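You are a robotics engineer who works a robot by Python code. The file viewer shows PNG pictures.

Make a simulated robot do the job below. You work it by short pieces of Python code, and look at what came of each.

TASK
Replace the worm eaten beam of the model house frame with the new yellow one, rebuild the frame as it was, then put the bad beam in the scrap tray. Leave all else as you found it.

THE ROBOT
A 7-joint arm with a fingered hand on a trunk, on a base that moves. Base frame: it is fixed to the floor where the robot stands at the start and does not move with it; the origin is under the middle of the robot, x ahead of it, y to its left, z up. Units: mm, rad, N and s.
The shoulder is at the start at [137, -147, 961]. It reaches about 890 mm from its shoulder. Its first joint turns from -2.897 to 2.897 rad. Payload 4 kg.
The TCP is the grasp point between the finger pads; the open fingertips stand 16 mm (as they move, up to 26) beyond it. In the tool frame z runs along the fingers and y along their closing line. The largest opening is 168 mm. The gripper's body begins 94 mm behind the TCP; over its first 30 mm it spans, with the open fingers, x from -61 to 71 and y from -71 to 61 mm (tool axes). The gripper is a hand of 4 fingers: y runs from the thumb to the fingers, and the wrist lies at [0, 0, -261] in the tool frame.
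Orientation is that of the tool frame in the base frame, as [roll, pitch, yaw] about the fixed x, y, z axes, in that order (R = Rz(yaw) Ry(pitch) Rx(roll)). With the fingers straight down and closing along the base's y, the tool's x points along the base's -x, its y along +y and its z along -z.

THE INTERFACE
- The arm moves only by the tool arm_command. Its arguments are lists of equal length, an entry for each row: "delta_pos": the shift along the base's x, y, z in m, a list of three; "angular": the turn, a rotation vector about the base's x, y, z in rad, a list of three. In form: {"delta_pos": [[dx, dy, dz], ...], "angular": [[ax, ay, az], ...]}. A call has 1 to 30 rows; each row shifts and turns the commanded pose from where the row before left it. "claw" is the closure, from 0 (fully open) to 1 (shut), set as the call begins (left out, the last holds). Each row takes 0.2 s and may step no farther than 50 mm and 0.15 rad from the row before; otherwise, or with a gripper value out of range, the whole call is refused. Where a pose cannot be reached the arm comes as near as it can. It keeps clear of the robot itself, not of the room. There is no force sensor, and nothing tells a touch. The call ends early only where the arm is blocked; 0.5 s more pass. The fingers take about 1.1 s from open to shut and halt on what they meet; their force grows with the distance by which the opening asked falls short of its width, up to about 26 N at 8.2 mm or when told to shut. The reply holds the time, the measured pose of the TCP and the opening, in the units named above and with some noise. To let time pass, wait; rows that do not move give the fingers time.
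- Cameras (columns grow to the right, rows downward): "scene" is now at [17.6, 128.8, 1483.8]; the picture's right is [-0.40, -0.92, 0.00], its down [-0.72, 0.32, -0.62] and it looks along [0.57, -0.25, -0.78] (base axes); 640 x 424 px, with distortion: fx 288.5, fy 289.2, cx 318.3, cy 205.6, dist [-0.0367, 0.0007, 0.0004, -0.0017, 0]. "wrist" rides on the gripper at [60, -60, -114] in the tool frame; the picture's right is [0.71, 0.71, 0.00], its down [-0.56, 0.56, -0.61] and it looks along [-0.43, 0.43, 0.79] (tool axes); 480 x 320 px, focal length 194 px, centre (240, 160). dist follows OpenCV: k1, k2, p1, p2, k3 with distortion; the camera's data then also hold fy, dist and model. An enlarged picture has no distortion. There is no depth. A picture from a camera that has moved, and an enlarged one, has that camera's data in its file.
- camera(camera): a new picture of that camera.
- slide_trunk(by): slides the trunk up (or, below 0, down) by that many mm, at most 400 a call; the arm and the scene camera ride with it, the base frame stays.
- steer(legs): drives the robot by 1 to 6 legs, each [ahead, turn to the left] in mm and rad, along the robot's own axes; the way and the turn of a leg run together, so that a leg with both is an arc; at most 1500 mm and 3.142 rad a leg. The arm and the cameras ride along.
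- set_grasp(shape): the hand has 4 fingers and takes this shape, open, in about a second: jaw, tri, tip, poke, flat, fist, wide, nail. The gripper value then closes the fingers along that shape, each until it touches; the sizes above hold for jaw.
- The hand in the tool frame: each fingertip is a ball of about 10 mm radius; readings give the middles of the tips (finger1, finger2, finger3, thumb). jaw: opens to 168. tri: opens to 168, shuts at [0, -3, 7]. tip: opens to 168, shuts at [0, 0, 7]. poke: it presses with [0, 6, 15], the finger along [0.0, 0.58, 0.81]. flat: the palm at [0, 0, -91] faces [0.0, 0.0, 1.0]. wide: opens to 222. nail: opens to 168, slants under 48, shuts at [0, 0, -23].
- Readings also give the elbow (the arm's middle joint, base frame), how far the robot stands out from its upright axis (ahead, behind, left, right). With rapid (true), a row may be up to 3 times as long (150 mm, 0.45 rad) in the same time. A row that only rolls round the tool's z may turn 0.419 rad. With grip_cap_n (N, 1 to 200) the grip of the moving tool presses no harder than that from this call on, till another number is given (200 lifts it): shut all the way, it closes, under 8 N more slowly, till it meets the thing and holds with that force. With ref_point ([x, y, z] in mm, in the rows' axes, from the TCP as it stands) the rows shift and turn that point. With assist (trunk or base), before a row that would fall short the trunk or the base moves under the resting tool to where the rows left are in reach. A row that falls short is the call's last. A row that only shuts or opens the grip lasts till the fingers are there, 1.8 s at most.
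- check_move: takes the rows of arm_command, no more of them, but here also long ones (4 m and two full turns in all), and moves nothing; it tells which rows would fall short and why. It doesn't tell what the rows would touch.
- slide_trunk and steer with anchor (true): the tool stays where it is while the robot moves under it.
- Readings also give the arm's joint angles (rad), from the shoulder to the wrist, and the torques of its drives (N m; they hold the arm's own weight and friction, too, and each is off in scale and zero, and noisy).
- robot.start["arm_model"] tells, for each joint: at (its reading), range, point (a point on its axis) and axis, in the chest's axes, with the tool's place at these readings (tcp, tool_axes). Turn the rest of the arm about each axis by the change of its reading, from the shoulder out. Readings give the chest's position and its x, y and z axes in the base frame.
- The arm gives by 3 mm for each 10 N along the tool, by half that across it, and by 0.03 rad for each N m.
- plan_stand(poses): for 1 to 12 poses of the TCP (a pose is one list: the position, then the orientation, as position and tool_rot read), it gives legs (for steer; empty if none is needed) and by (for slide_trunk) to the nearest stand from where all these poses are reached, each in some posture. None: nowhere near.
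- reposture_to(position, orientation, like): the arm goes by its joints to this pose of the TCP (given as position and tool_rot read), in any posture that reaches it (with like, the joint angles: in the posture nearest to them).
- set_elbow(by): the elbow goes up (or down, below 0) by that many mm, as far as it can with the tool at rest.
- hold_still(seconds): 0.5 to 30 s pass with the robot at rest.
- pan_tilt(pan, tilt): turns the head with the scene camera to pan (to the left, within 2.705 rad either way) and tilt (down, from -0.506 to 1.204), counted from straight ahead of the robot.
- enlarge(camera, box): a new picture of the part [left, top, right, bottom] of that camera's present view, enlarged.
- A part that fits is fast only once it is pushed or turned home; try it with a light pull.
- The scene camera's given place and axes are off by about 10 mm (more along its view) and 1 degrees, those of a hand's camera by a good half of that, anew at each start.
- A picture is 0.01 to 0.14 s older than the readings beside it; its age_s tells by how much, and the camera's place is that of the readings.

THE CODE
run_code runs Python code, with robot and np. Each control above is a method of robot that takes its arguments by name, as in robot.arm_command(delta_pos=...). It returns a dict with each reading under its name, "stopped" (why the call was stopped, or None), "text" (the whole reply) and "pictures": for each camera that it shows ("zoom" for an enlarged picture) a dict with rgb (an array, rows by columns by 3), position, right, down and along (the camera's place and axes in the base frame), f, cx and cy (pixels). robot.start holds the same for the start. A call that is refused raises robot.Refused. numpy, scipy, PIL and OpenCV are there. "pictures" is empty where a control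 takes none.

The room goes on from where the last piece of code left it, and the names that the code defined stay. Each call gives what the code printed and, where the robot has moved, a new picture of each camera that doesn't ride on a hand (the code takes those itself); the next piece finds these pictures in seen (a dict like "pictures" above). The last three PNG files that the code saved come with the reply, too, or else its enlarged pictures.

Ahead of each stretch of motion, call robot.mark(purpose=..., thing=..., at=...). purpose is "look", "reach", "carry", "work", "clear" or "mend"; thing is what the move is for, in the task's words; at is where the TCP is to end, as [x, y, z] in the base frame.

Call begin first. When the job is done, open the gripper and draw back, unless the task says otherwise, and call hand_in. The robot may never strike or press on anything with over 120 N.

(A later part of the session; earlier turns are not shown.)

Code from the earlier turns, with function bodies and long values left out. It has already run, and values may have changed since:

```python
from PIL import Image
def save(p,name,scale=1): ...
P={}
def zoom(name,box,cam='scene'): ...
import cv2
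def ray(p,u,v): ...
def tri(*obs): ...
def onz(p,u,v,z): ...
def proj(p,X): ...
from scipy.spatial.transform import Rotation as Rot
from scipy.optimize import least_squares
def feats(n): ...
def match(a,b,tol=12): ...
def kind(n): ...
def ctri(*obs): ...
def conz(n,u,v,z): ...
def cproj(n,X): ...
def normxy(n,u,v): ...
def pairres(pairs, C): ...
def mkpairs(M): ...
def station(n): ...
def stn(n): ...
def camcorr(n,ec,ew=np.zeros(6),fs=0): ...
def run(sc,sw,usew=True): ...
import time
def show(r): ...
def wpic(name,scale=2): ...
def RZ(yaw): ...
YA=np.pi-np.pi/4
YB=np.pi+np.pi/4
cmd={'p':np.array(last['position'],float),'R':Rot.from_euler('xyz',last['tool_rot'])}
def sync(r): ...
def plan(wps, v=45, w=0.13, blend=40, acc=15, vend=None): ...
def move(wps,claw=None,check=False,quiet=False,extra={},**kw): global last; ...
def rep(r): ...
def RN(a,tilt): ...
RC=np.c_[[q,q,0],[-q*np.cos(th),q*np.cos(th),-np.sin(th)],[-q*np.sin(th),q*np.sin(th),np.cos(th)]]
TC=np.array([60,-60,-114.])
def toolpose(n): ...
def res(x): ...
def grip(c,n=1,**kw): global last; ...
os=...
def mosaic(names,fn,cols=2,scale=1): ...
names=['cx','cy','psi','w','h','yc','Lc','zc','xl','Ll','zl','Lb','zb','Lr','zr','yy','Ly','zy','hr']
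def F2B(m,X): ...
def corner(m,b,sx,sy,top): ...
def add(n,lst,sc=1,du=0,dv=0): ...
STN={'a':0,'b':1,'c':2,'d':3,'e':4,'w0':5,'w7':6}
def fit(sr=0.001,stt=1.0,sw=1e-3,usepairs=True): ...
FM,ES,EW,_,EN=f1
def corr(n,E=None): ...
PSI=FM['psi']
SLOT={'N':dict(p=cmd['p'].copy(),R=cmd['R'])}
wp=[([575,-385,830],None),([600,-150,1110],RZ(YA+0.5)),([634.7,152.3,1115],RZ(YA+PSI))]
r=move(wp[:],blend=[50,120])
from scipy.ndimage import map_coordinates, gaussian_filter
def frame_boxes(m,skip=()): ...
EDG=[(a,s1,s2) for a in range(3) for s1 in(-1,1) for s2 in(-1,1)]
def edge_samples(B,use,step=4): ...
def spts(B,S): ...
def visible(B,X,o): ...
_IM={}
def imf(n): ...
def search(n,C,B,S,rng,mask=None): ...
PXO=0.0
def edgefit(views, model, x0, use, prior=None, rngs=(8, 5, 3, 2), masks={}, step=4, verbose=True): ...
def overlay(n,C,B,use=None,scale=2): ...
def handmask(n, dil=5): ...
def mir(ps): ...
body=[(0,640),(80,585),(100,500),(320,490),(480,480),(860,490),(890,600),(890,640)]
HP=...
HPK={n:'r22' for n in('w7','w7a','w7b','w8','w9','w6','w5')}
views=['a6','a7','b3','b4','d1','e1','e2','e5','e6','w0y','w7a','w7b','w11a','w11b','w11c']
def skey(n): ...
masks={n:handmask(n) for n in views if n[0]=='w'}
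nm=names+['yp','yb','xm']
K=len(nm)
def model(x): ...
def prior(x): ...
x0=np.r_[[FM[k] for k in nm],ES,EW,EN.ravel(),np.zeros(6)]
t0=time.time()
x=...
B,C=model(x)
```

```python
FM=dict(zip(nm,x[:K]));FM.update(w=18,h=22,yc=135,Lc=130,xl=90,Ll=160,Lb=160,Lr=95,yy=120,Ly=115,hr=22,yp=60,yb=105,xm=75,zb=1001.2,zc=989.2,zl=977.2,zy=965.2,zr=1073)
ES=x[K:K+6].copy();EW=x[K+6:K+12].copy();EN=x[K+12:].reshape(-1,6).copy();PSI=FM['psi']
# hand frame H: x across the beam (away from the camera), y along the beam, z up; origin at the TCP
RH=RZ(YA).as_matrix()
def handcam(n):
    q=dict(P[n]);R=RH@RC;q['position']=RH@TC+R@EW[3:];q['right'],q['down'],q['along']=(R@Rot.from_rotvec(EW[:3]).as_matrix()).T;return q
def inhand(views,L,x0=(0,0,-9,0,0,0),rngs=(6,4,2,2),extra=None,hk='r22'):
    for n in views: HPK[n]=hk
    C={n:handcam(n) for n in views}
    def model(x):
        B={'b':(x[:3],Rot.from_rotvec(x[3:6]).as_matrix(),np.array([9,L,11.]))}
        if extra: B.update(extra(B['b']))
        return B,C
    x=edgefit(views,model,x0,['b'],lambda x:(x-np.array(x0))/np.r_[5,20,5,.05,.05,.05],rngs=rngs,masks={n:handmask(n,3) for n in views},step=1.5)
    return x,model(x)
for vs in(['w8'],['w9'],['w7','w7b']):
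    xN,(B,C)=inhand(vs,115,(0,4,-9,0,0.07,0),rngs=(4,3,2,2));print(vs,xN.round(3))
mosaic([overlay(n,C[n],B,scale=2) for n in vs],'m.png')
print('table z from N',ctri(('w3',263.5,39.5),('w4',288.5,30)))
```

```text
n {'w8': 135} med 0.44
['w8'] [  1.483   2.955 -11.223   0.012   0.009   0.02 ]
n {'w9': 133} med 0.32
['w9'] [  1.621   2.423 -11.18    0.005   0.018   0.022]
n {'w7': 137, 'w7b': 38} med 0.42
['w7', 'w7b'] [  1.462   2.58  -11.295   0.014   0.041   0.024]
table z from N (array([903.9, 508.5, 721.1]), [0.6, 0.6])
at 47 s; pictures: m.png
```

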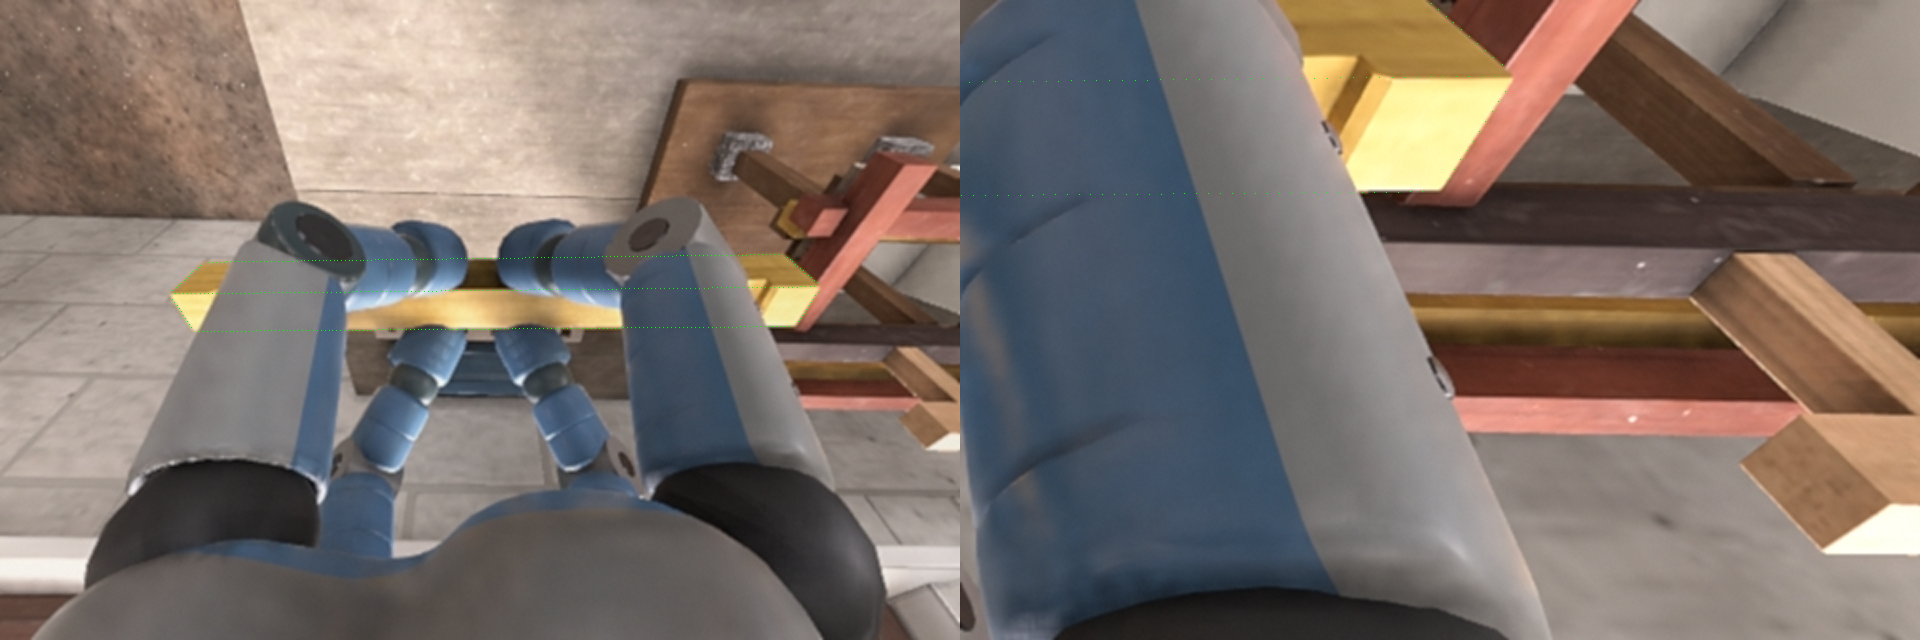

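```python
def camfrom(n,t,Rt):
    q=dict(P[n]);R=Rt@RC;q['position']=t+R@EW[3:];q['right'],q['down'],q['along']=(R@Rot.from_rotvec(EW[:3]).as_matrix()).T;return q
GONE=set()
def locate(views,use=None,hk='r38',rngs=(10,6,3,2),B=None,ret=False):
    for n in views: HPK[n]=hk
    t0,R0=toolpose(views[0]);B=B or frame_boxes(FM,GONE)
    use=use or [k for k in B if k[0] in 'clkym' ]
    def model(x):
        Rt=Rot.from_rotvec(x[3:]).as_matrix()@R0
        return B,{n:camfrom(n,t0+x[:3],Rt) for n in views}
    x=edgefit(views,model,np.zeros(6),use,lambda x:x/np.r_[3,3,3,.002,.002,.002],rngs=rngs,masks={n:handmask(n) for n in views},step=4)
    t=t0+x[:3];R=Rot.from_rotvec(x[3:])*Rot.from_matrix(R0)
    print('visual pose',t.round(1),'vs given',x.round(4),' cmd-vis',(cmd['p']-t).round(1),(cmd['R']*R.inv()).as_rotvec().round(4))
    return (t,R,model(x)) if ret else (t,R)
LAT=1.3
def grasp_pose(name,yaw):
    c=frame_boxes(FM)[name][0];R=RZ(yaw+PSI);ax=Rot.from_rotvec([0,0,yaw-YA+PSI]).apply([1,0,0])
    return c-ax*LAT+[0,0,9.0],R
def goto_vis(tv,Rv,t,R):
    return cmd['p']+(t-tv),(R*Rv.inv())*cmd['R']
tv,Rv=locate(['w11a','w11b','w11c'])
tg,Rg=grasp_pose('k',YA);pc,Rc=goto_vis(tv,Rv,tg,Rg);print(tg,pc)
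r=move([([pc[0],pc[1],1095],Rc),(pc,None)],claw=0.62,vend=10,v=35,blend=10)
def shots(base,boxes):
    vs=[]
    for k,b in zip('abcdef',boxes):
        r=robot.enlarge(camera='wrist',box=b);P[base+k]=r['pictures']['zoom'];vs.append(base+k)
    return vs
wpic('w12')
```

```text
n {'w11a': 9, 'w11b': 14, 'w11c': 63} med 0.24
visual pose [ 633.4  152.9 1108.5] vs given [-1.336   0.8929 -1.9502  0.0005  0.0004 -0.001 ]  cmd-vis [ 1.3 -0.6  6.5] [ 0.0058 -0.0003  0.0025]
[631.67413179 150.86151635 999.2       ] [ 632.98411249  150.27735101 1005.68567503]
t 48.3 pos [632.9, 149.8, 1002.5] rot [-3.14, -0.006, 2.345] err [-0.1 -0.5 -3.2] [-0.0026  0.0057 -0.0046] open 63.7 
   q [0.26, -1.031, 0.12, 1.895, -0.012, 1.124, 0.03] elbow [441.5, -46.6, 1354.0] chest [174.0, -57.1, 1099.0] tau [-0.02, 0.02, -9.8, -5.73, -0.08, -0.01, -0.02]
at 48 s; pictures: scene, w12.png
```

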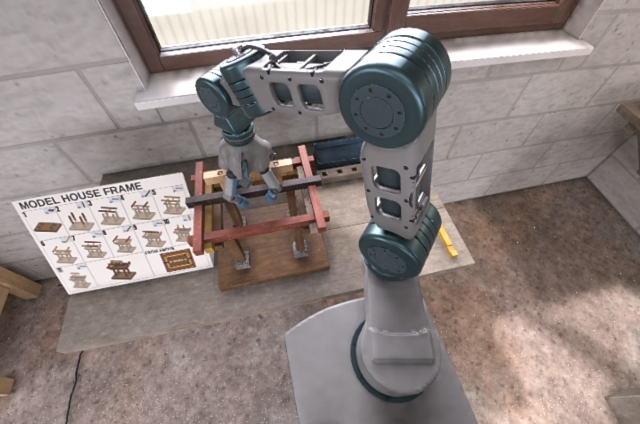

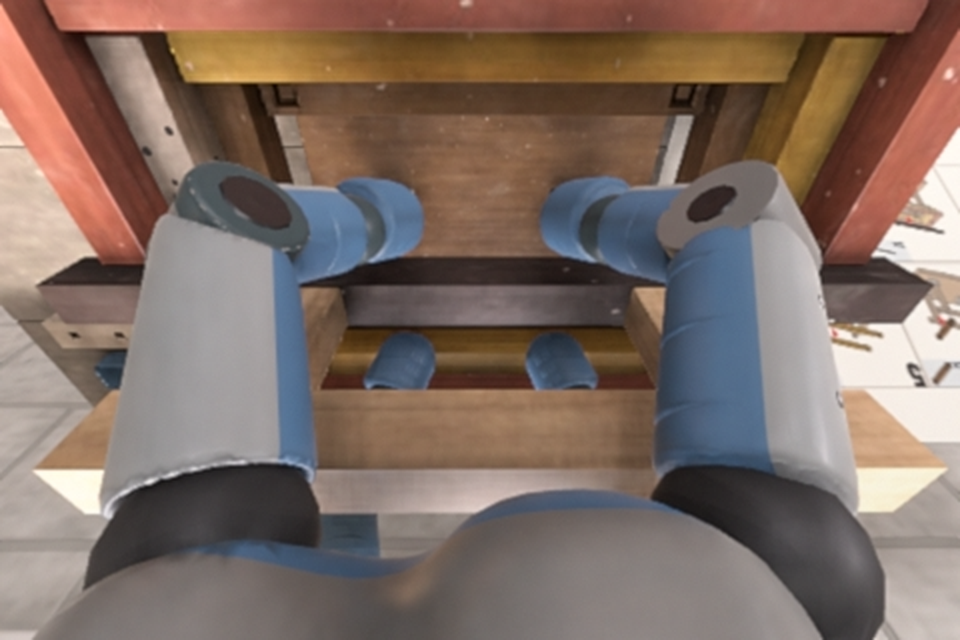

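```python
def camfrom(n,t,Rt):
    q=dict(P[n]);R=Rt@RC;q['position']=t+Rt@TC+R@EW[3:];q['right'],q['down'],q['along']=(R@Rot.from_rotvec(EW[:3]).as_matrix()).T;return q
BX=[[0,0,255,170],[225,0,480,170],[130,90,350,237]]
vs=shots('w12',BX)
tv,Rv,(B,C)=locate(vs,ret=True)
print('to target',(tg-tv).round(1),(Rg*Rv.inv()).as_rotvec().round(4))
mosaic([overlay(n,C[n],B,scale=1.5) for n in vs],'m.png')
```

```text
n {'w12a': 233, 'w12b': 241, 'w12c': 130} med 0.56
visual pose [ 632.   148.8 1002.7] vs given [ 0.1024 -1.0389  0.1793  0.0034  0.0015 -0.0006]  cmd-vis [1.  1.5 3. ] [-0.0012 -0.0055  0.0012]
to target [-0.4  2.1 -3.5] [-0.007  -0.0052 -0.0013]
at 48 s; pictures: m.png
```

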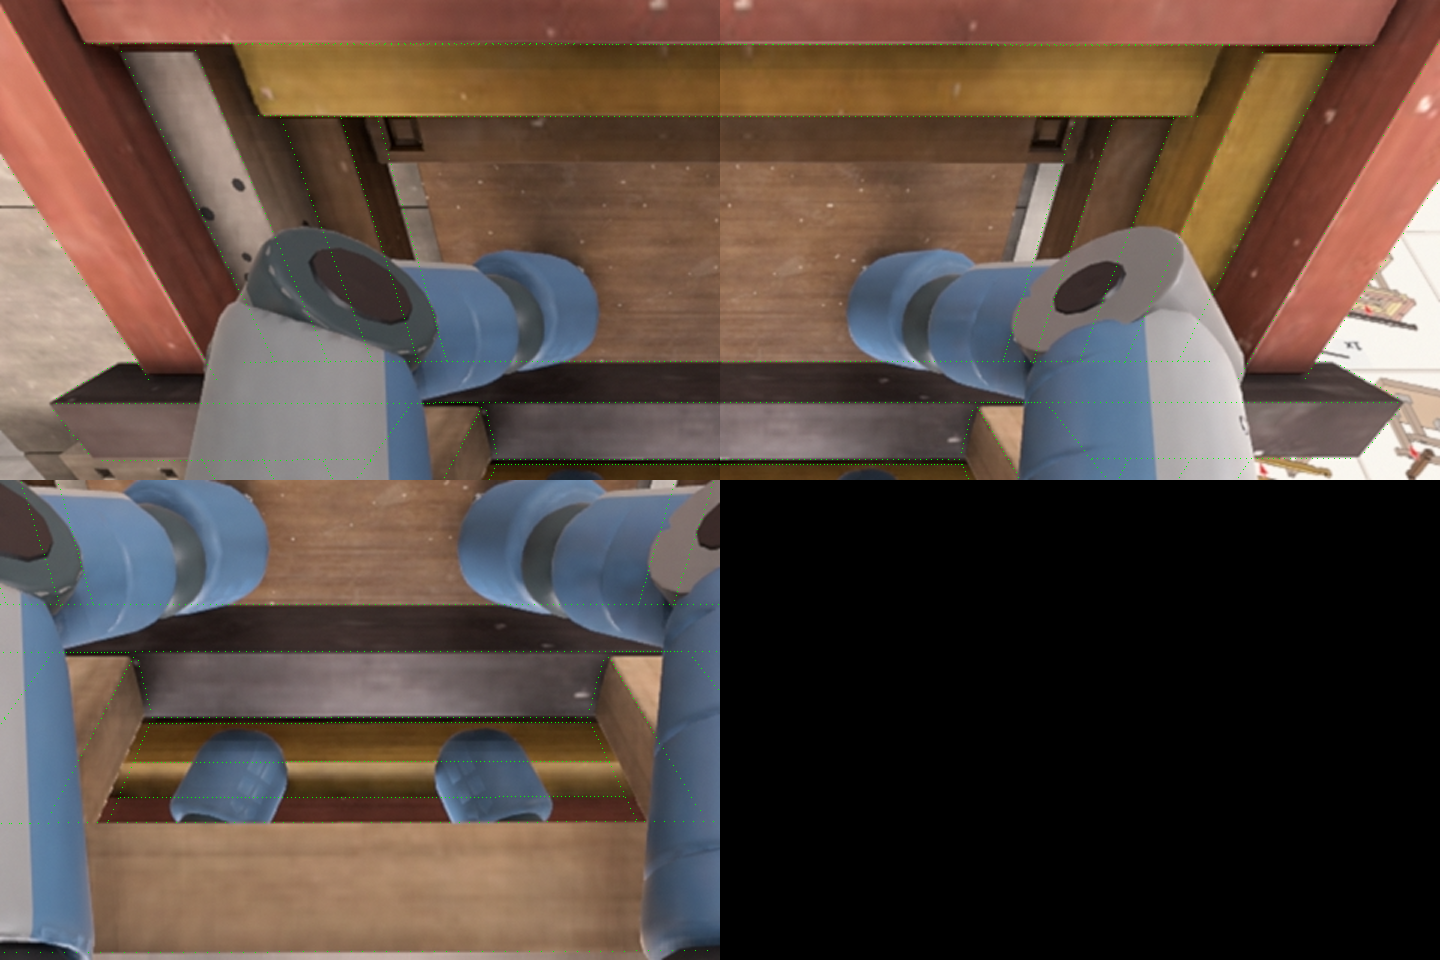

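```python
pc,Rc=goto_vis(tv,Rv,tg,Rg)
r=move([(pc,Rc)],acc=6)
r=grip(1)
wpic('w13');vs=shots('w13',BX)
tv,Rv=locate(vs,hk='r22')
xk,(B,C)=inhand(vs,160);print(xk.round(3))
PICK={'k':dict(p=cmd['p'].copy(),R=cmd['R'],tv=tv,Rv=Rv,x=xk,rot=r['tool_rot'],pos=r['position'])}
def scene_shots(base,boxes):
    vs=[]
    for k,b in zip('abcdef',boxes):
        r=robot.enlarge(camera='scene',box=b);P[base+k]=r['pictures']['zoom'];vs.append(base+k)
    return vs
SB=[[165,150,272,221],[240,138,347,209],[165,195,272,266],[240,175,347,246]]
mosaic(scene_shots('f13',SB),'m.png')
```

```text
t 49.0 pos [631.0, 152.1, 1001.6] rot [3.138, 0.002, 2.344] err [-1.6 -0.3 -0.6] [ 0.0023  0.0016 -0.0043] open 63.7 
   q [0.255, -1.04, 0.12, 1.904, 0.005, 1.114, 0.028] elbow [440.1, -45.3, 1354.7] chest [174.0, -57.2, 1099.0] tau [-0.09, -0.14, -9.52, -5.89, -0.05, -0.06, -0.01]
t 50.7 pos [630.9, 152.4, 1001.3] rot [3.137, 0.002, 2.344] err [-1.7  0.  -0.9] [ 0.003   0.0009 -0.0043] open 32.1 
   q [0.255, -1.04, 0.12, 1.904, 0.005, 1.112, 0.03] elbow [440.1, -45.3, 1354.7] chest [174.0, -57.1, 1099.0] tau [-0.07, 0.23, -9.54, -5.99, -0.14, 0.21, -0.09]
   tips [[25.2, -1.1, 6.5], [0.3, 25.2, 7.0], [-24.6, 0.1, 7.2], [0.8, -26.3, 7.0]] None
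n {'w13a': 208, 'w13b': 216, 'w13c': 67} med 0.54
visual pose [ 631.6  151.6 1000.2] vs given [-0.2493 -0.2824  0.0984  0.0033  0.0015  0.0022]  cmd-vis [1.  0.8 2. ] [-0.0055 -0.001   0.0003]
n {'w13a': 152, 'w13b': 169, 'w13c': 49} med 0.43
[  1.375   1.748 -10.105  -0.016  -0.002  -0.008]
at 51 s; pictures: scene, w13.png, m.png
```

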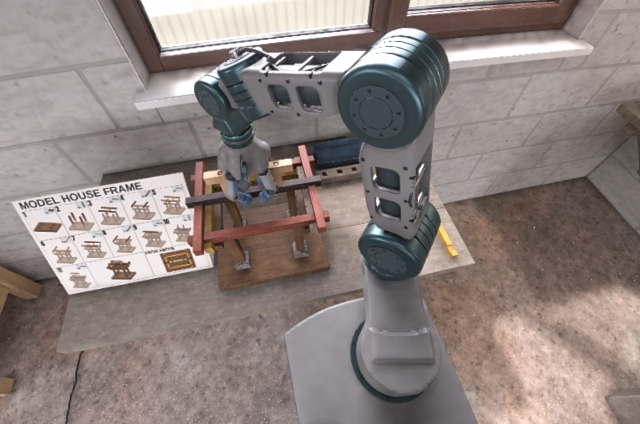

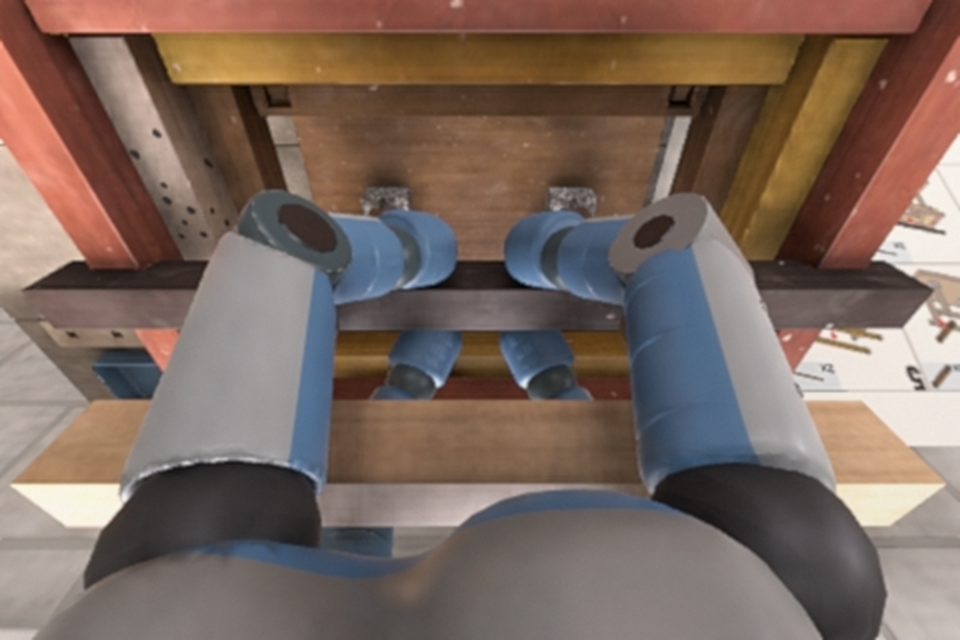

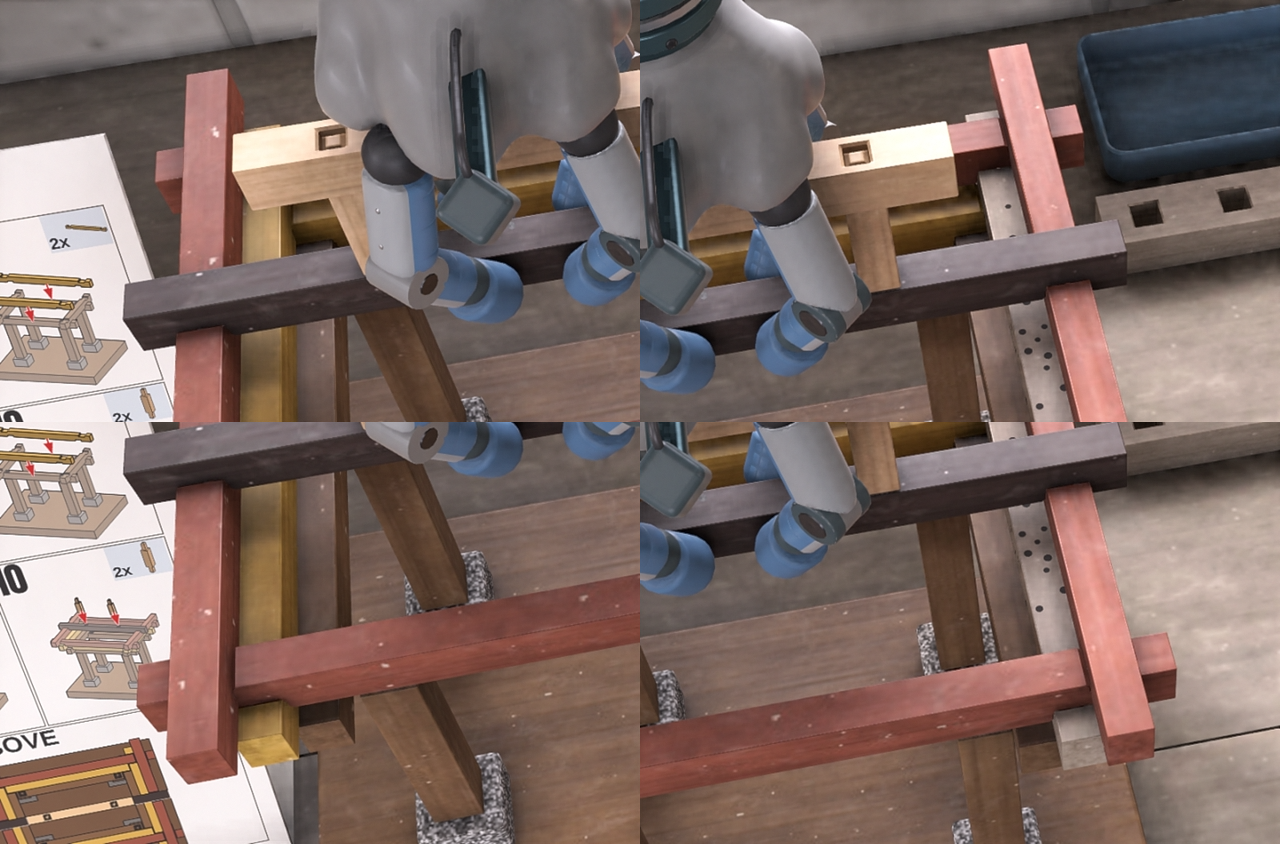

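```python
robot.mark(purpose='carry',thing='black beam with posts and ridge',at=[772,-270,741])
r=move([(cmd['p']+[0,0,35],None)],v=14,acc=4,vend=8);print(r['fingertips'])
wpic('w14');vs=shots('w14',BX)
mosaic(scene_shots('f14',SB),'m.png')
```

```text
t 52.2 pos [632.1, 151.7, 1036.4] rot [-3.139, 0.008, 2.345] err [-0.5 -0.7 -0.8] [-0.0063  0.0018 -0.0034] open 31.8 
   q [0.232, -1.019, 0.08, 1.827, 0.019, 1.236, 0.016] elbow [437.0, -51.5, 1355.5] chest [174.1, -57.2, 1099.0] tau [-0.58, 0.38, -9.41, -6.85, 0.04, 0.17, -0.03]
[[23.3, 0.3, 6.5], [0.7, 22.2, 5.4], [-22.0, 0.2, 5.9], [-0.3, -23.2, 5.1]]
at 52 s; pictures: scene, w14.png, m.png
```

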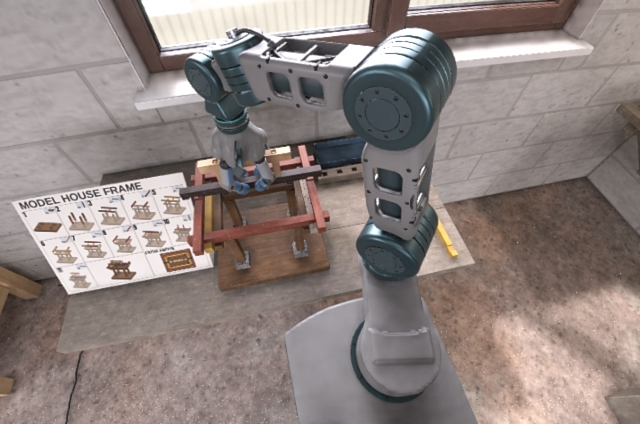

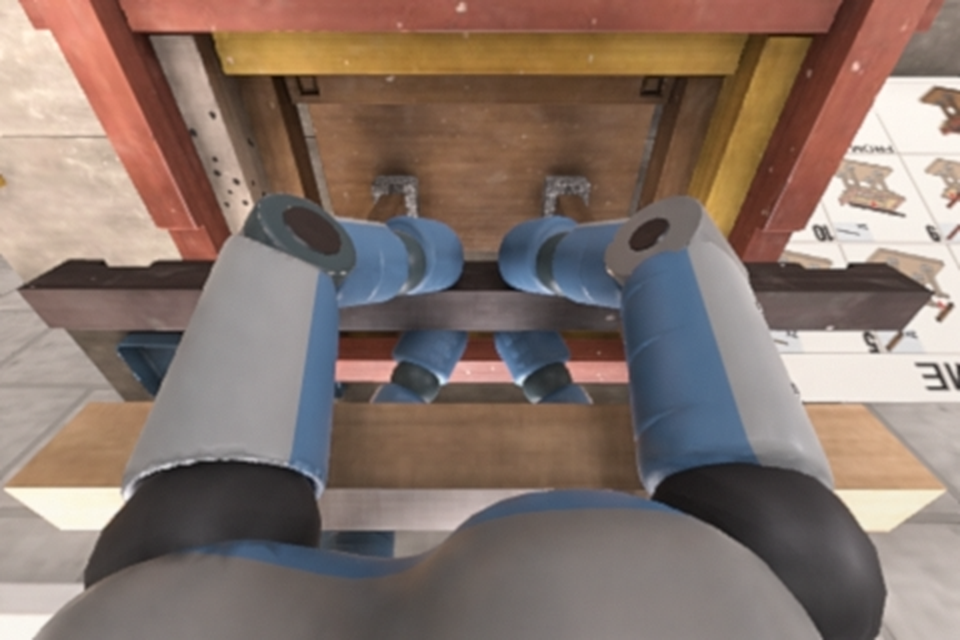

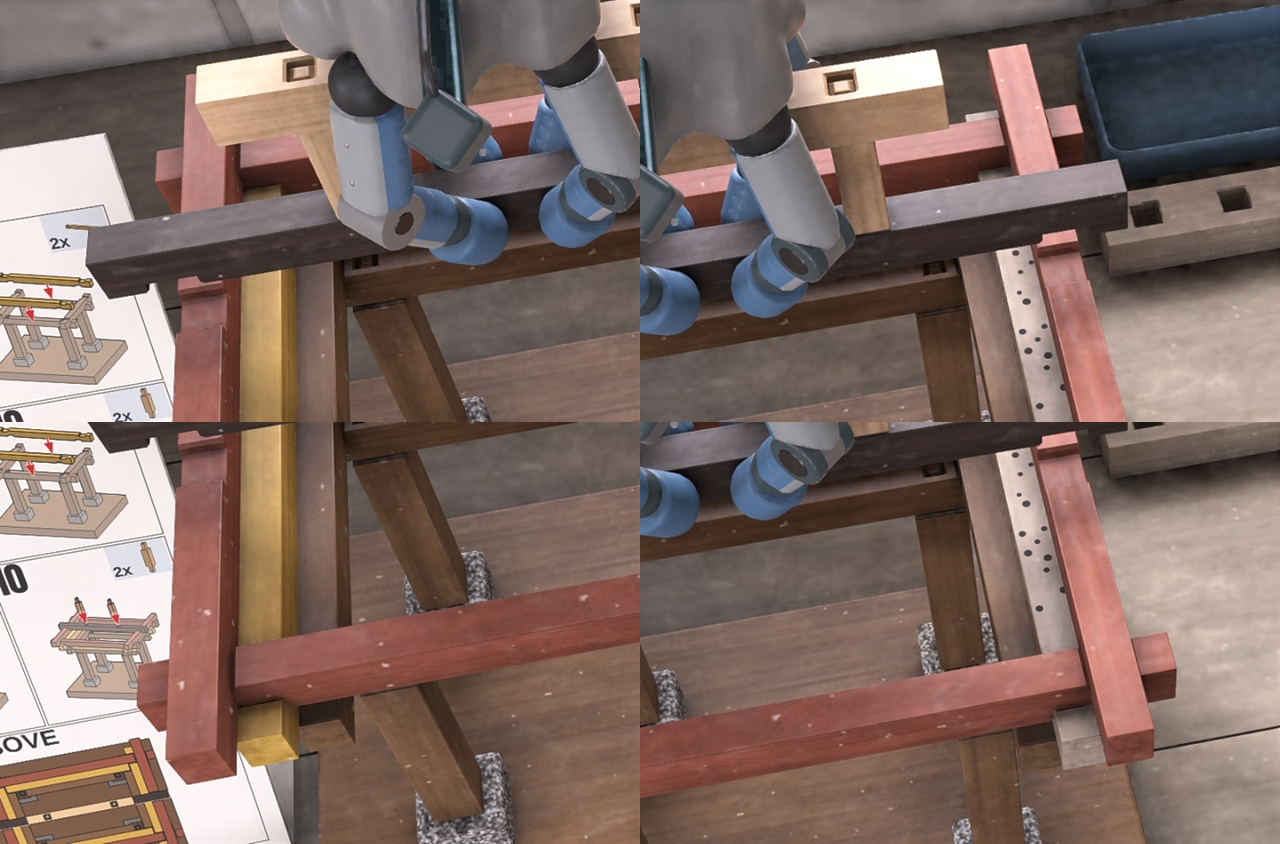

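```python
GONE|={'k','r','pL','pR'}
def ridge_extra(b):
    c,R,hs=b;return {'r':(c+R@[0,0,71.8],R,np.array([9,95,11.]))}
def inhand(views,L,x0=(1.3,0,-9.3,0,0,0),rngs=(8,5,3,2,2),extra=None,hk='r22',use=('b',)):
    for n in views: HPK[n]=hk
    C={n:handcam(n) for n in views}
    def model(x):
        B={'b':(x[:3],Rot.from_rotvec(x[3:6]).as_matrix(),np.array([9,L,11.]))}
        if extra: B.update(extra(B['b']))
        return B,C
    x=edgefit(views,model,x0,list(use),lambda x:(x-np.array(x0))/np.r_[5,20,5,.05,.05,.05],rngs=rngs,masks={n:handmask(n,3) for n in views},step=1.5)
    return x,model(x)
for b in('w13','w14'):
    xk,(B,C)=inhand([b+'a',b+'b',b+'c'],160,extra=ridge_extra);print(b,xk.round(3))
tv,Rv=locate(vs,hk='r22')
PICK['k']['hover']=dict(p=cmd['p'].copy(),R=cmd['R'],tv=tv,Rv=Rv,x=xk)
mosaic([overlay(n,C[n],B,scale=1.5) for n in vs[:2]],'m.png')
Rp=Rot.from_rotvec([0,0,-PSI])*cmd['R']
wp=[([660,60,1055],None),([755,-265,1050],Rp),([772,-265,880],None),([772,-265,755],None)]
move(wp,check=True,blend=[40,70,40])
r=move(wp,blend=[40,70,40],v=40,acc=10,vend=8);print(r['fingertips'])
wpic('w15');print(toolpose('w15')[0])
```

```text
n {'w13a': 152, 'w13b': 169, 'w13c': 49} med 0.42
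w13 [  1.375   1.833 -10.1    -0.017  -0.002  -0.008]
n {'w14a': 161, 'w14b': 172, 'w14c': 52} med 0.37
w14 [ 1.088 -0.47  -9.149 -0.008  0.004 -0.007]
n {'w14a': 155, 'w14b': 166, 'w14c': 54} med 0.47
visual pose [ 631.2  152.  1035.3] vs given [-0.6289  0.4132  0.6142  0.0019  0.0005  0.0029]  cmd-vis [1.4 0.3 1.9] [ 0.0032 -0.0024 -0.0005]
19 every row is in reach
fingertips at the last pose, as now bent (base frame): [[756.0, -249.0, 747.0], [787.0, -250.0, 748.0], [787.0, -281.0, 747.0], [756.0, -282.0, 748.0]]
t 57.0 pos [772.4, -264.9, 752.9] rot [3.138, 0.008, 2.357] err [ 0.4  0.1 -2.1] [-0.0019 -0.0026 -0.0004] open 31.9 
   q [0.829, -0.604, 0.941, 1.574, 0.002, 0.618, -0.991] elbow [575.3, -222.0, 1222.7] chest [174.0, -57.3, 1098.9] tau [0.32, -0.33, -16.26, -4.41, 0.04, -0.04, -0.06]
[[22.5, -0.6, 5.3], [-0.1, 20.7, 5.4], [-21.5, -0.5, 5.4], [-0.3, -23.2, 5.1]]
[ 771.55307724 -264.28175628  752.42740845]
at 57 s; pictures: scene, m.png, w15.png
```

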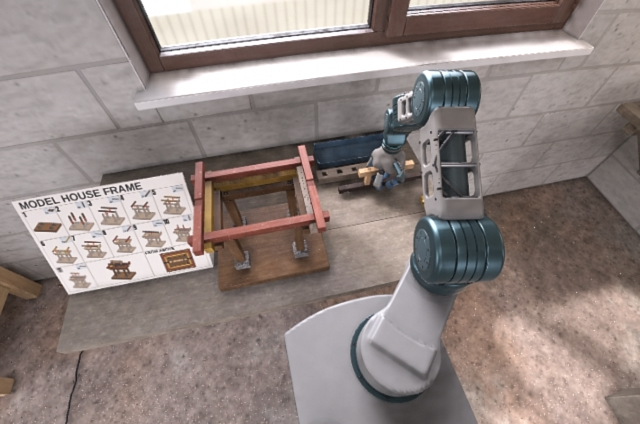

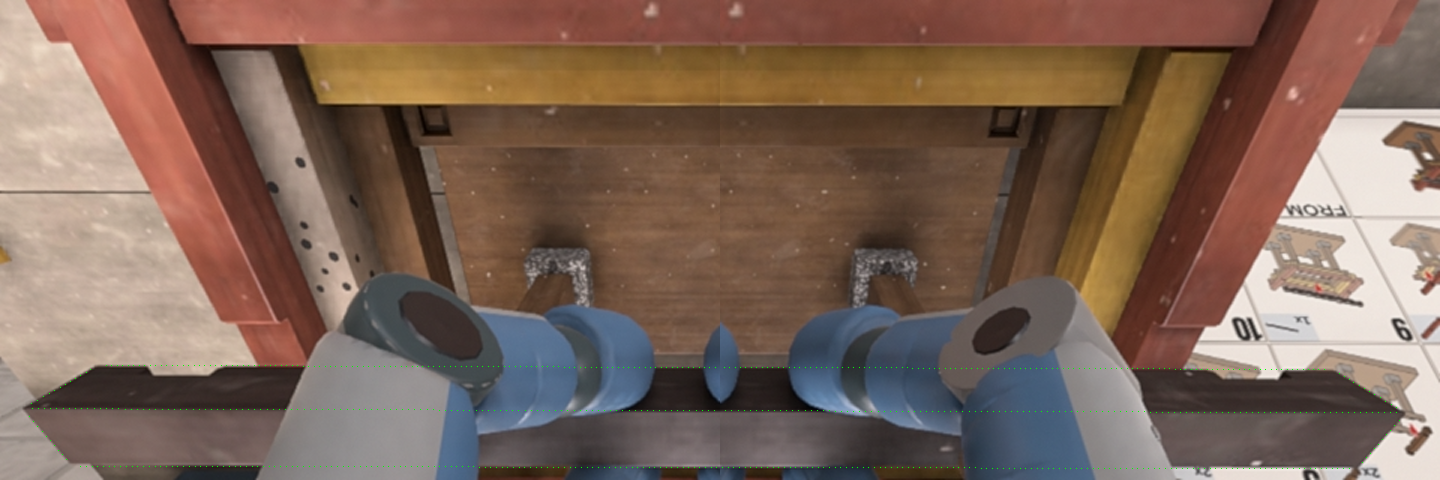

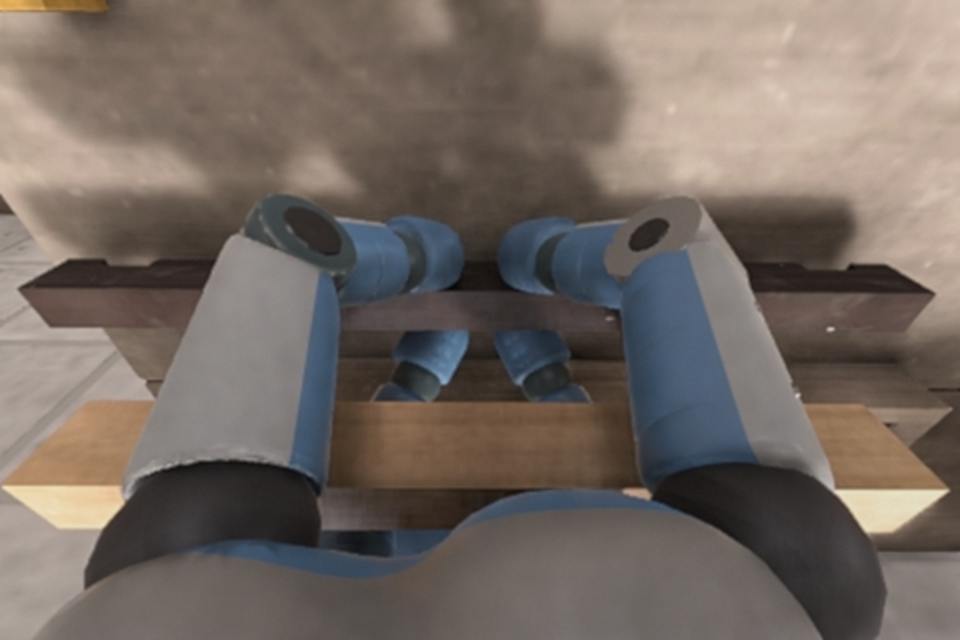

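```python
r=move([([772,-265,742.5],None)],acc=4)
wpic('w16',0);print(toolpose('w16')[0],r['fingertips'])
SLOT['k']=dict(p=cmd['p'].copy(),R=cmd['R'])
robot.mark(purpose='clear',thing='black beam with posts and ridge',at=[772,-265,860])
CO=0.63
r=grip(CO)
wpic('w17',0);print(toolpose('w17')[0])
mosaic(['w16','w17'],'m.png',scale=1.5)
```

```text
t 58.3 pos [773.9, -266.0, 741.0] rot [3.138, 0.008, 2.357] err [ 1.9 -1.  -1.5] [-0.0019 -0.0026 -0.0004] open 32.0 
   q [0.826, -0.593, 0.976, 1.557, 0.002, 0.6, -0.995] elbow [579.0, -223.8, 1215.8] chest [174.1, -57.3, 1098.9] tau [-0.09, -0.16, -16.21, -4.4, 0.03, -0.09, -0.04]
[ 773.00798892 -265.69576343  740.3176026 ] [[22.5, -0.6, 5.3], [-0.1, 20.7, 5.4], [-21.5, -0.5, 5.4], [-0.3, -23.2, 5.1]]
t 59.5 pos [773.9, -266.1, 740.9] rot [3.138, 0.008, 2.357] err [ 1.9 -1.1 -1.6] [-0.0019 -0.0026 -0.0004] open 61.7 
   q [0.826, -0.593, 0.977, 1.557, 0.002, 0.6, -0.995] elbow [579.0, -223.8, 1215.8] chest [174.0, -57.3, 1098.9] tau [0.1, 0.19, -15.7, -4.25, -0.01, 0.01, -0.04]
   tips [[40.1, -0.5, 7.1], [-0.2, 40.4, 6.6], [-40.9, -0.1, 6.7], [0.5, -41.0, 6.4]] None
[ 773.00798977 -265.72145284  740.21767323]
at 60 s; pictures: scene, m.png
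```

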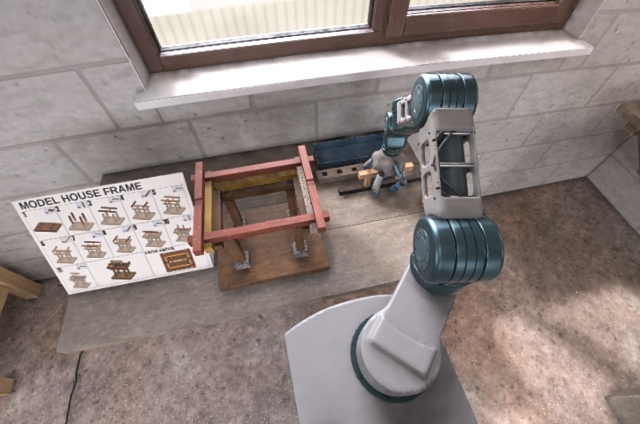

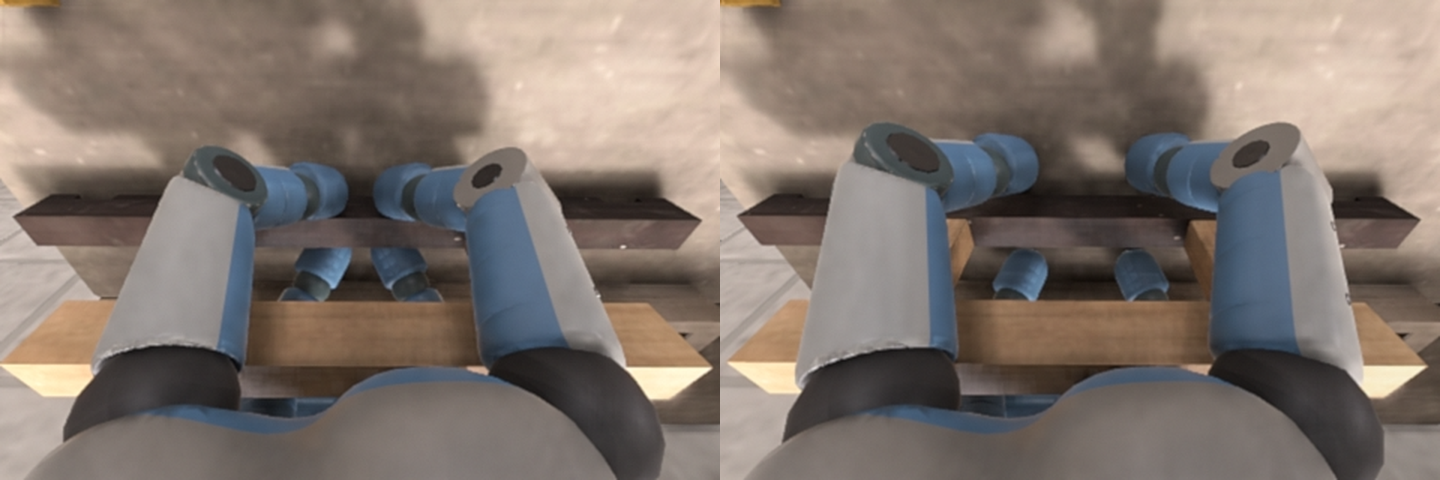

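```python
OFF=np.array([1.2,0.5,2.0])
def hover_measure(name,yaw,tag,hk='r38'):
    wpic(tag,0);vs=shots(tag,BX)
    tv,Rv,(B,C)=locate(vs,ret=True,hk=hk)
    tg,Rg=grasp_pose(name,yaw);print('to target',(tg-tv).round(1),(Rg*Rv.inv()).as_rotvec().round(4))
    mosaic([overlay(n,C[n],B,scale=1.3) for n in vs]+[np.array(Image.fromarray(P[tag]['rgb']).resize((624,416)))],'m.png')
    return goto_vis(tv,Rv,tg,Rg)
tg,Rg=grasp_pose('cR',YB)
robot.mark(purpose='reach',thing='right red cross beam',at=tg.round().tolist())
wp=[([772,-265,890],None),([690,-130,1050],RZ(YA+1.0)),(tg+OFF+[0,0,45],Rg)]
move(wp,check=True,blend=[35,80])
r=move(wp,blend=[35,80])
pc,Rc=hover_measure('cR',YB,'w18')
```

```text
18 every row is in reach
fingertips at the last pose, as now bent (base frame): [[604.0, -14.0, 1025.0], [604.0, 44.0, 1025.0], [662.0, 44.0, 1025.0], [662.0, -14.0, 1025.0]]
t 63.7 pos [632.2, 13.7, 1031.4] rot [-3.14, 0.003, -2.37] err [-0.7 -1.4 -2.8] [ 0.0009 -0.0033 -0.0047] open 61.8 
   q [0.653, -1.194, -0.014, 1.944, 0.0, 1.208, -1.778] elbow [393.9, -138.8, 1360.3] chest [173.1, -58.6, 1099.2] tau [-0.55, -0.23, -7.37, -6.62, 0.07, 0.0, -0.08]
n {'w18a': 84, 'w18b': 85, 'w18c': 254} med 0.48
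visual pose [ 633.8   11.7 1031.8] vs given [ 0.6013 -1.6326 -1.5276  0.0065  0.0004  0.0035]  cmd-vis [-0.8  3.4  2.4] [-0.0072  0.0025  0.0021]
to target [ -2.    2.9 -44.6] [-0.0072  0.0025  0.0021]
at 64 s; pictures: scene, m.png
```

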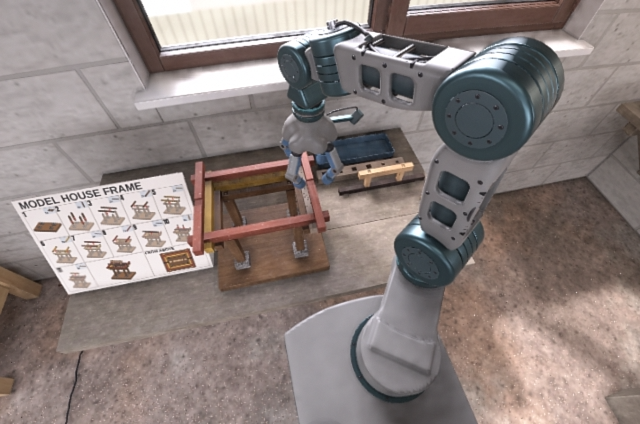

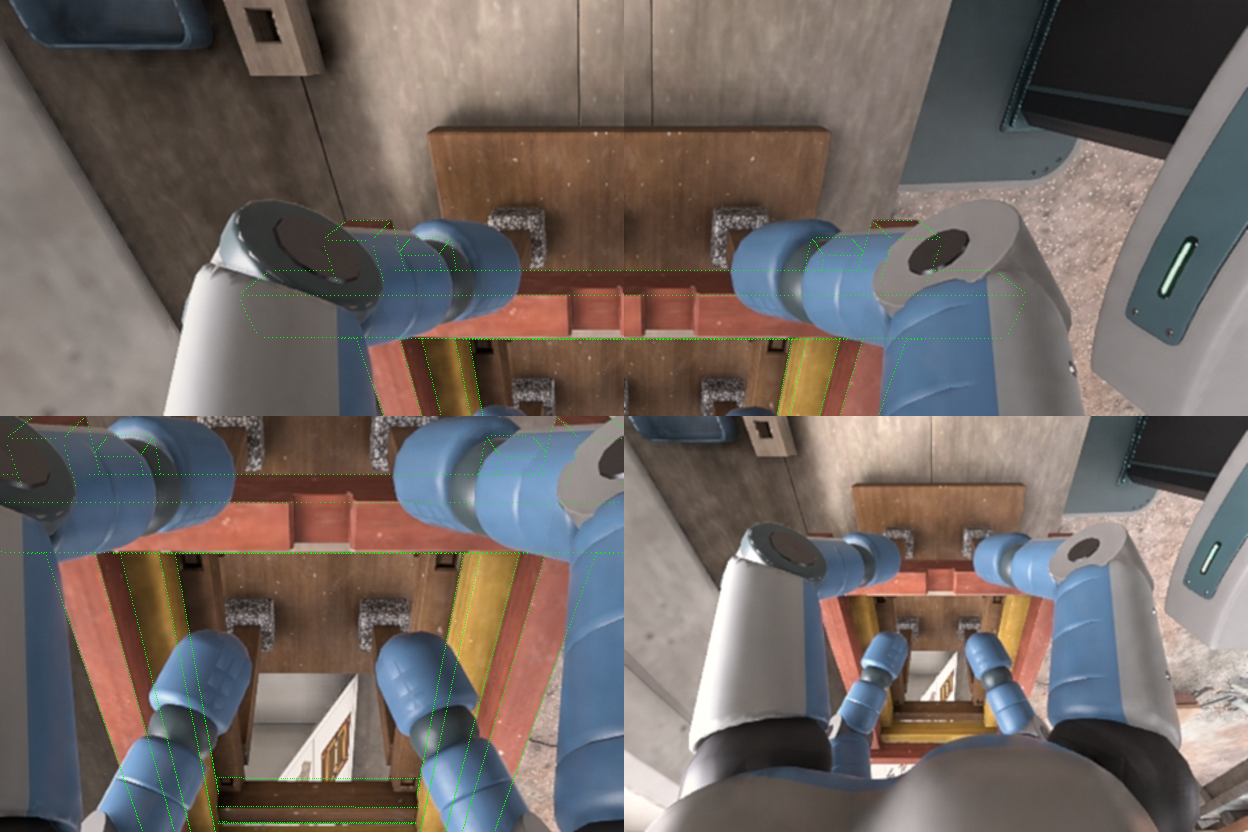

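```python
Rc=Rot.from_rotvec((Rc*cmd['R'].inv()).as_rotvec()*[0.5,0.5,1])*cmd['R']
r=move([([pc[0],pc[1],pc[2]+25],Rc),(pc,None)],v=25,acc=10,vend=7,blend=10)
pc,Rc=hover_measure('cR',YB,'w19')
```

```text
t 65.0 pos [629.7, 16.9, 988.8] rot [-3.141, 0.0, -2.369] err [-1.2 -1.  -0.8] [ 0.0031 -0.0017 -0.0059] open 61.8 
   q [0.654, -1.215, 0.042, 2.042, 0.002, 1.056, -1.763] elbow [405.1, -129.9, 1357.6] chest [173.2, -58.6, 1099.2] tau [0.09, 0.46, -8.49, -5.89, -0.08, -0.06, -0.1]
n {'w19a': 41, 'w19b': 44, 'w19c': 115} med 0.66
visual pose [630.4  16.3 988.3] vs given [-0.8324 -2.2571  0.0616 -0.0076 -0.0008 -0.0014]  cmd-vis [0.5 1.6 1.3] [0.0029 0.0036 0.006 ]
to target [ 1.3 -1.8 -1.1] [0.0065 0.0024 0.0038]
at 65 s; pictures: scene, m.png
```

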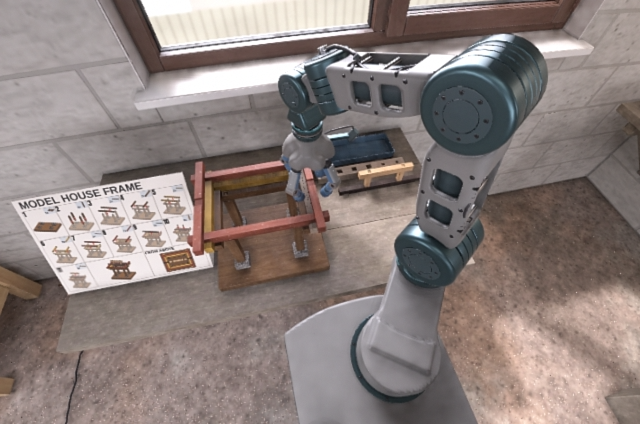

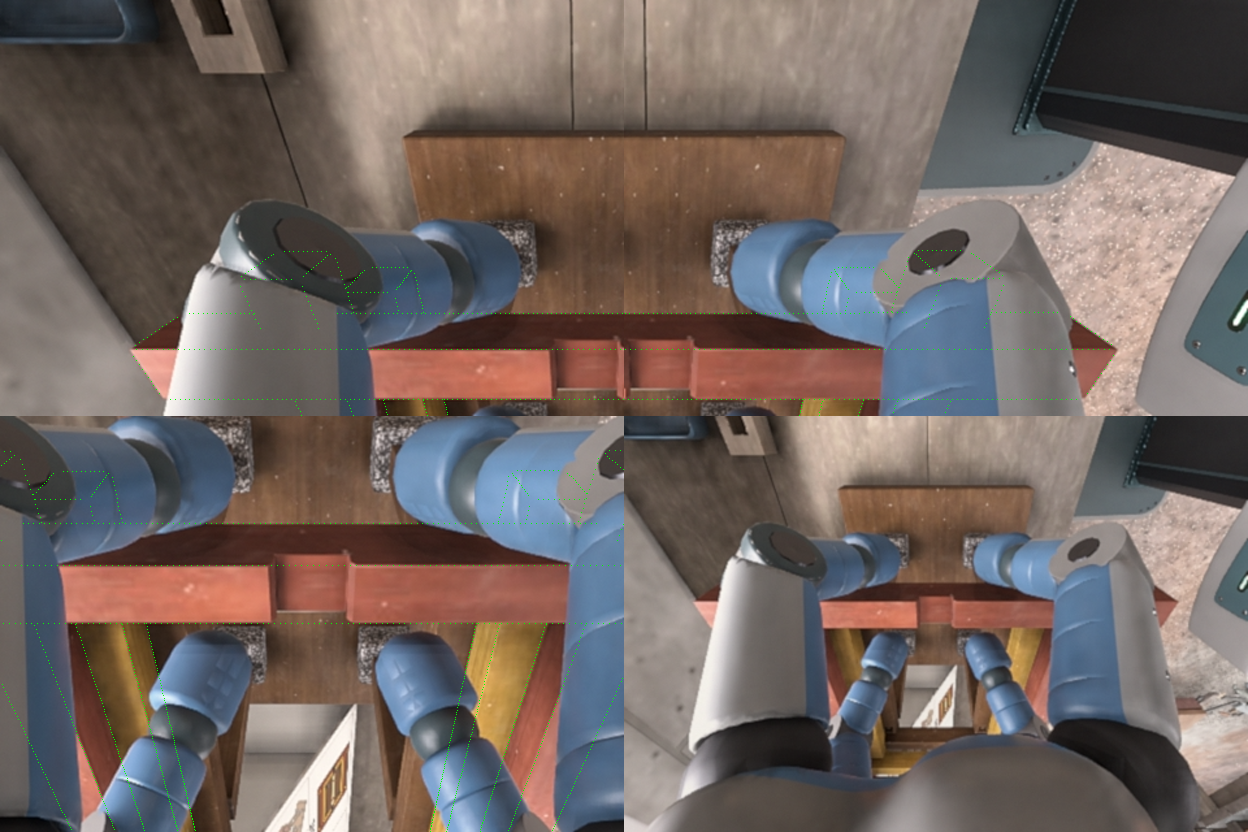

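```python
def locate(views,use=None,hk='r38',rngs=(10,6,3,2),B=None,ret=False):
    for n in views: HPK[n]=hk
    t0,R0=toolpose(views[0]);B=B or frame_boxes(FM,GONE)
    use=use or [k for k in B if k[0] in 'clkym' ]
    def model(x):
        Rt=Rot.from_rotvec(x[3:]).as_matrix()@R0
        return B,{n:camfrom(n,t0+x[:3],Rt) for n in views}
    x=edgefit(views,model,np.zeros(6),use,lambda x:x/np.r_[2,2,2,.0006,.0006,.0006],rngs=rngs,masks={n:handmask(n) for n in views},step=3)
    t=t0+x[:3];R=Rot.from_rotvec(x[3:])*Rot.from_matrix(R0)
    print('visual pose',t.round(1),'vs given',x.round(4),' cmd-vis',(cmd['p']-t).round(1),(cmd['R']*R.inv()).as_rotvec().round(4))
    return (t,R,model(x)) if ret else (t,R)
def close_lift(name,L,tag,slot,thing,lift=35):
    r=grip(1)
    wpic(tag,0);vs=shots(tag,BX)
    tv,Rv=locate(vs,hk='r22');x,_=inhand(vs,L);print('in hand',x.round(3))
    PICK[name]=dict(p=cmd['p'].copy(),R=cmd['R'],tv=tv,Rv=Rv,x=x,rot=r['tool_rot'],pos=r['position'])
    robot.mark(purpose='carry',thing=thing,at=slot)
    r=move([(cmd['p']+[0,0,lift],None)],v=14,acc=4,vend=8);print(r['fingertips'])
    GONE.add(name);t2=tag+'h'
    wpic(t2,2);vs=shots(t2,BX);x,_=inhand(vs,L);print('in hand',x.round(3))
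    PICK[name]['hover']=dict(p=cmd['p'].copy(),R=cmd['R'],x=x)
    mosaic(scene_shots('f'+tag[1:],SB),'m.png')
r=move([(cmd['p']+[0.8,-1.6,-0.8],None)],acc=6)
close_lift('cR',130,'w20',[580,-265,741],'right red cross beam')
```

```text
t 65.6 pos [630.6, 15.8, 986.3] rot [-3.141, 0.0, -2.369] err [-1.1 -0.5 -2.5] [ 0.0031 -0.0017 -0.0059] open 61.8 
   q [0.658, -1.211, 0.045, 2.044, 0.002, 1.051, -1.77] elbow [405.1, -129.9, 1357.6] chest [173.2, -58.6, 1099.2] tau [0.47, 0.61, -8.14, -5.55, -0.1, -0.06, -0.07]
t 67.3 pos [630.8, 15.6, 986.2] rot [-3.141, 0.0, -2.369] err [-0.9 -0.7 -2.6] [ 0.0031 -0.0017 -0.0059] open 28.0 
   q [0.658, -1.211, 0.045, 2.044, 0.002, 1.051, -1.77] elbow [405.1, -129.9, 1357.6] chest [173.3, -58.6, 1099.2] tau [-0.13, 0.26, -8.25, -5.85, -0.1, -0.02, -0.05]
   tips [[21.5, 0.3, 5.5], [-0.1, 23.6, 6.6], [-22.9, 0.0, 7.1], [0.0, -21.8, 6.2]] None
n {'w20a': 54, 'w20b': 55, 'w20c': 64} med 0.67
visual pose [631.7  14.5 986.7] vs given [ 0.5218 -1.3158 -0.1708 -0.0008  0.0006 -0.0009]  cmd-vis [-0.   1.9  2.1] [-0.0021  0.0019  0.004 ]
n {'w20a': 92, 'w20b': 97, 'w20c': 30} med 0.51
in hand [ 1.691  1.808 -8.68  -0.01  -0.021 -0.005]
t 68.7 pos [629.8, 15.7, 1023.0] rot [-3.139, 0.0, -2.369] err [-1.9 -0.6 -0.8] [ 0.0017 -0.0031 -0.0058] open 27.5 
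   q [0.642, -1.194, -0.012, 1.977, 0.002, 1.175, -1.772] elbow [395.4, -135.7, 1362.5] chest [173.2, -58.7, 1099.2] tau [-0.01, 0.08, -7.85, -6.32, -0.12, 0.07, -0.13]
[[19.4, 0.6, 5.1], [0.2, 19.0, 4.5], [-19.4, -0.3, 4.2], [0.3, -18.0, 5.2]]
n {'w20ha': 101, 'w20hb': 77, 'w20hc': 34} med 0.54
in hand [ 1.06   0.098 -6.115  0.014 -0.065  0.007]
at 69 s; pictures: scene, w20h.png, m.png
```

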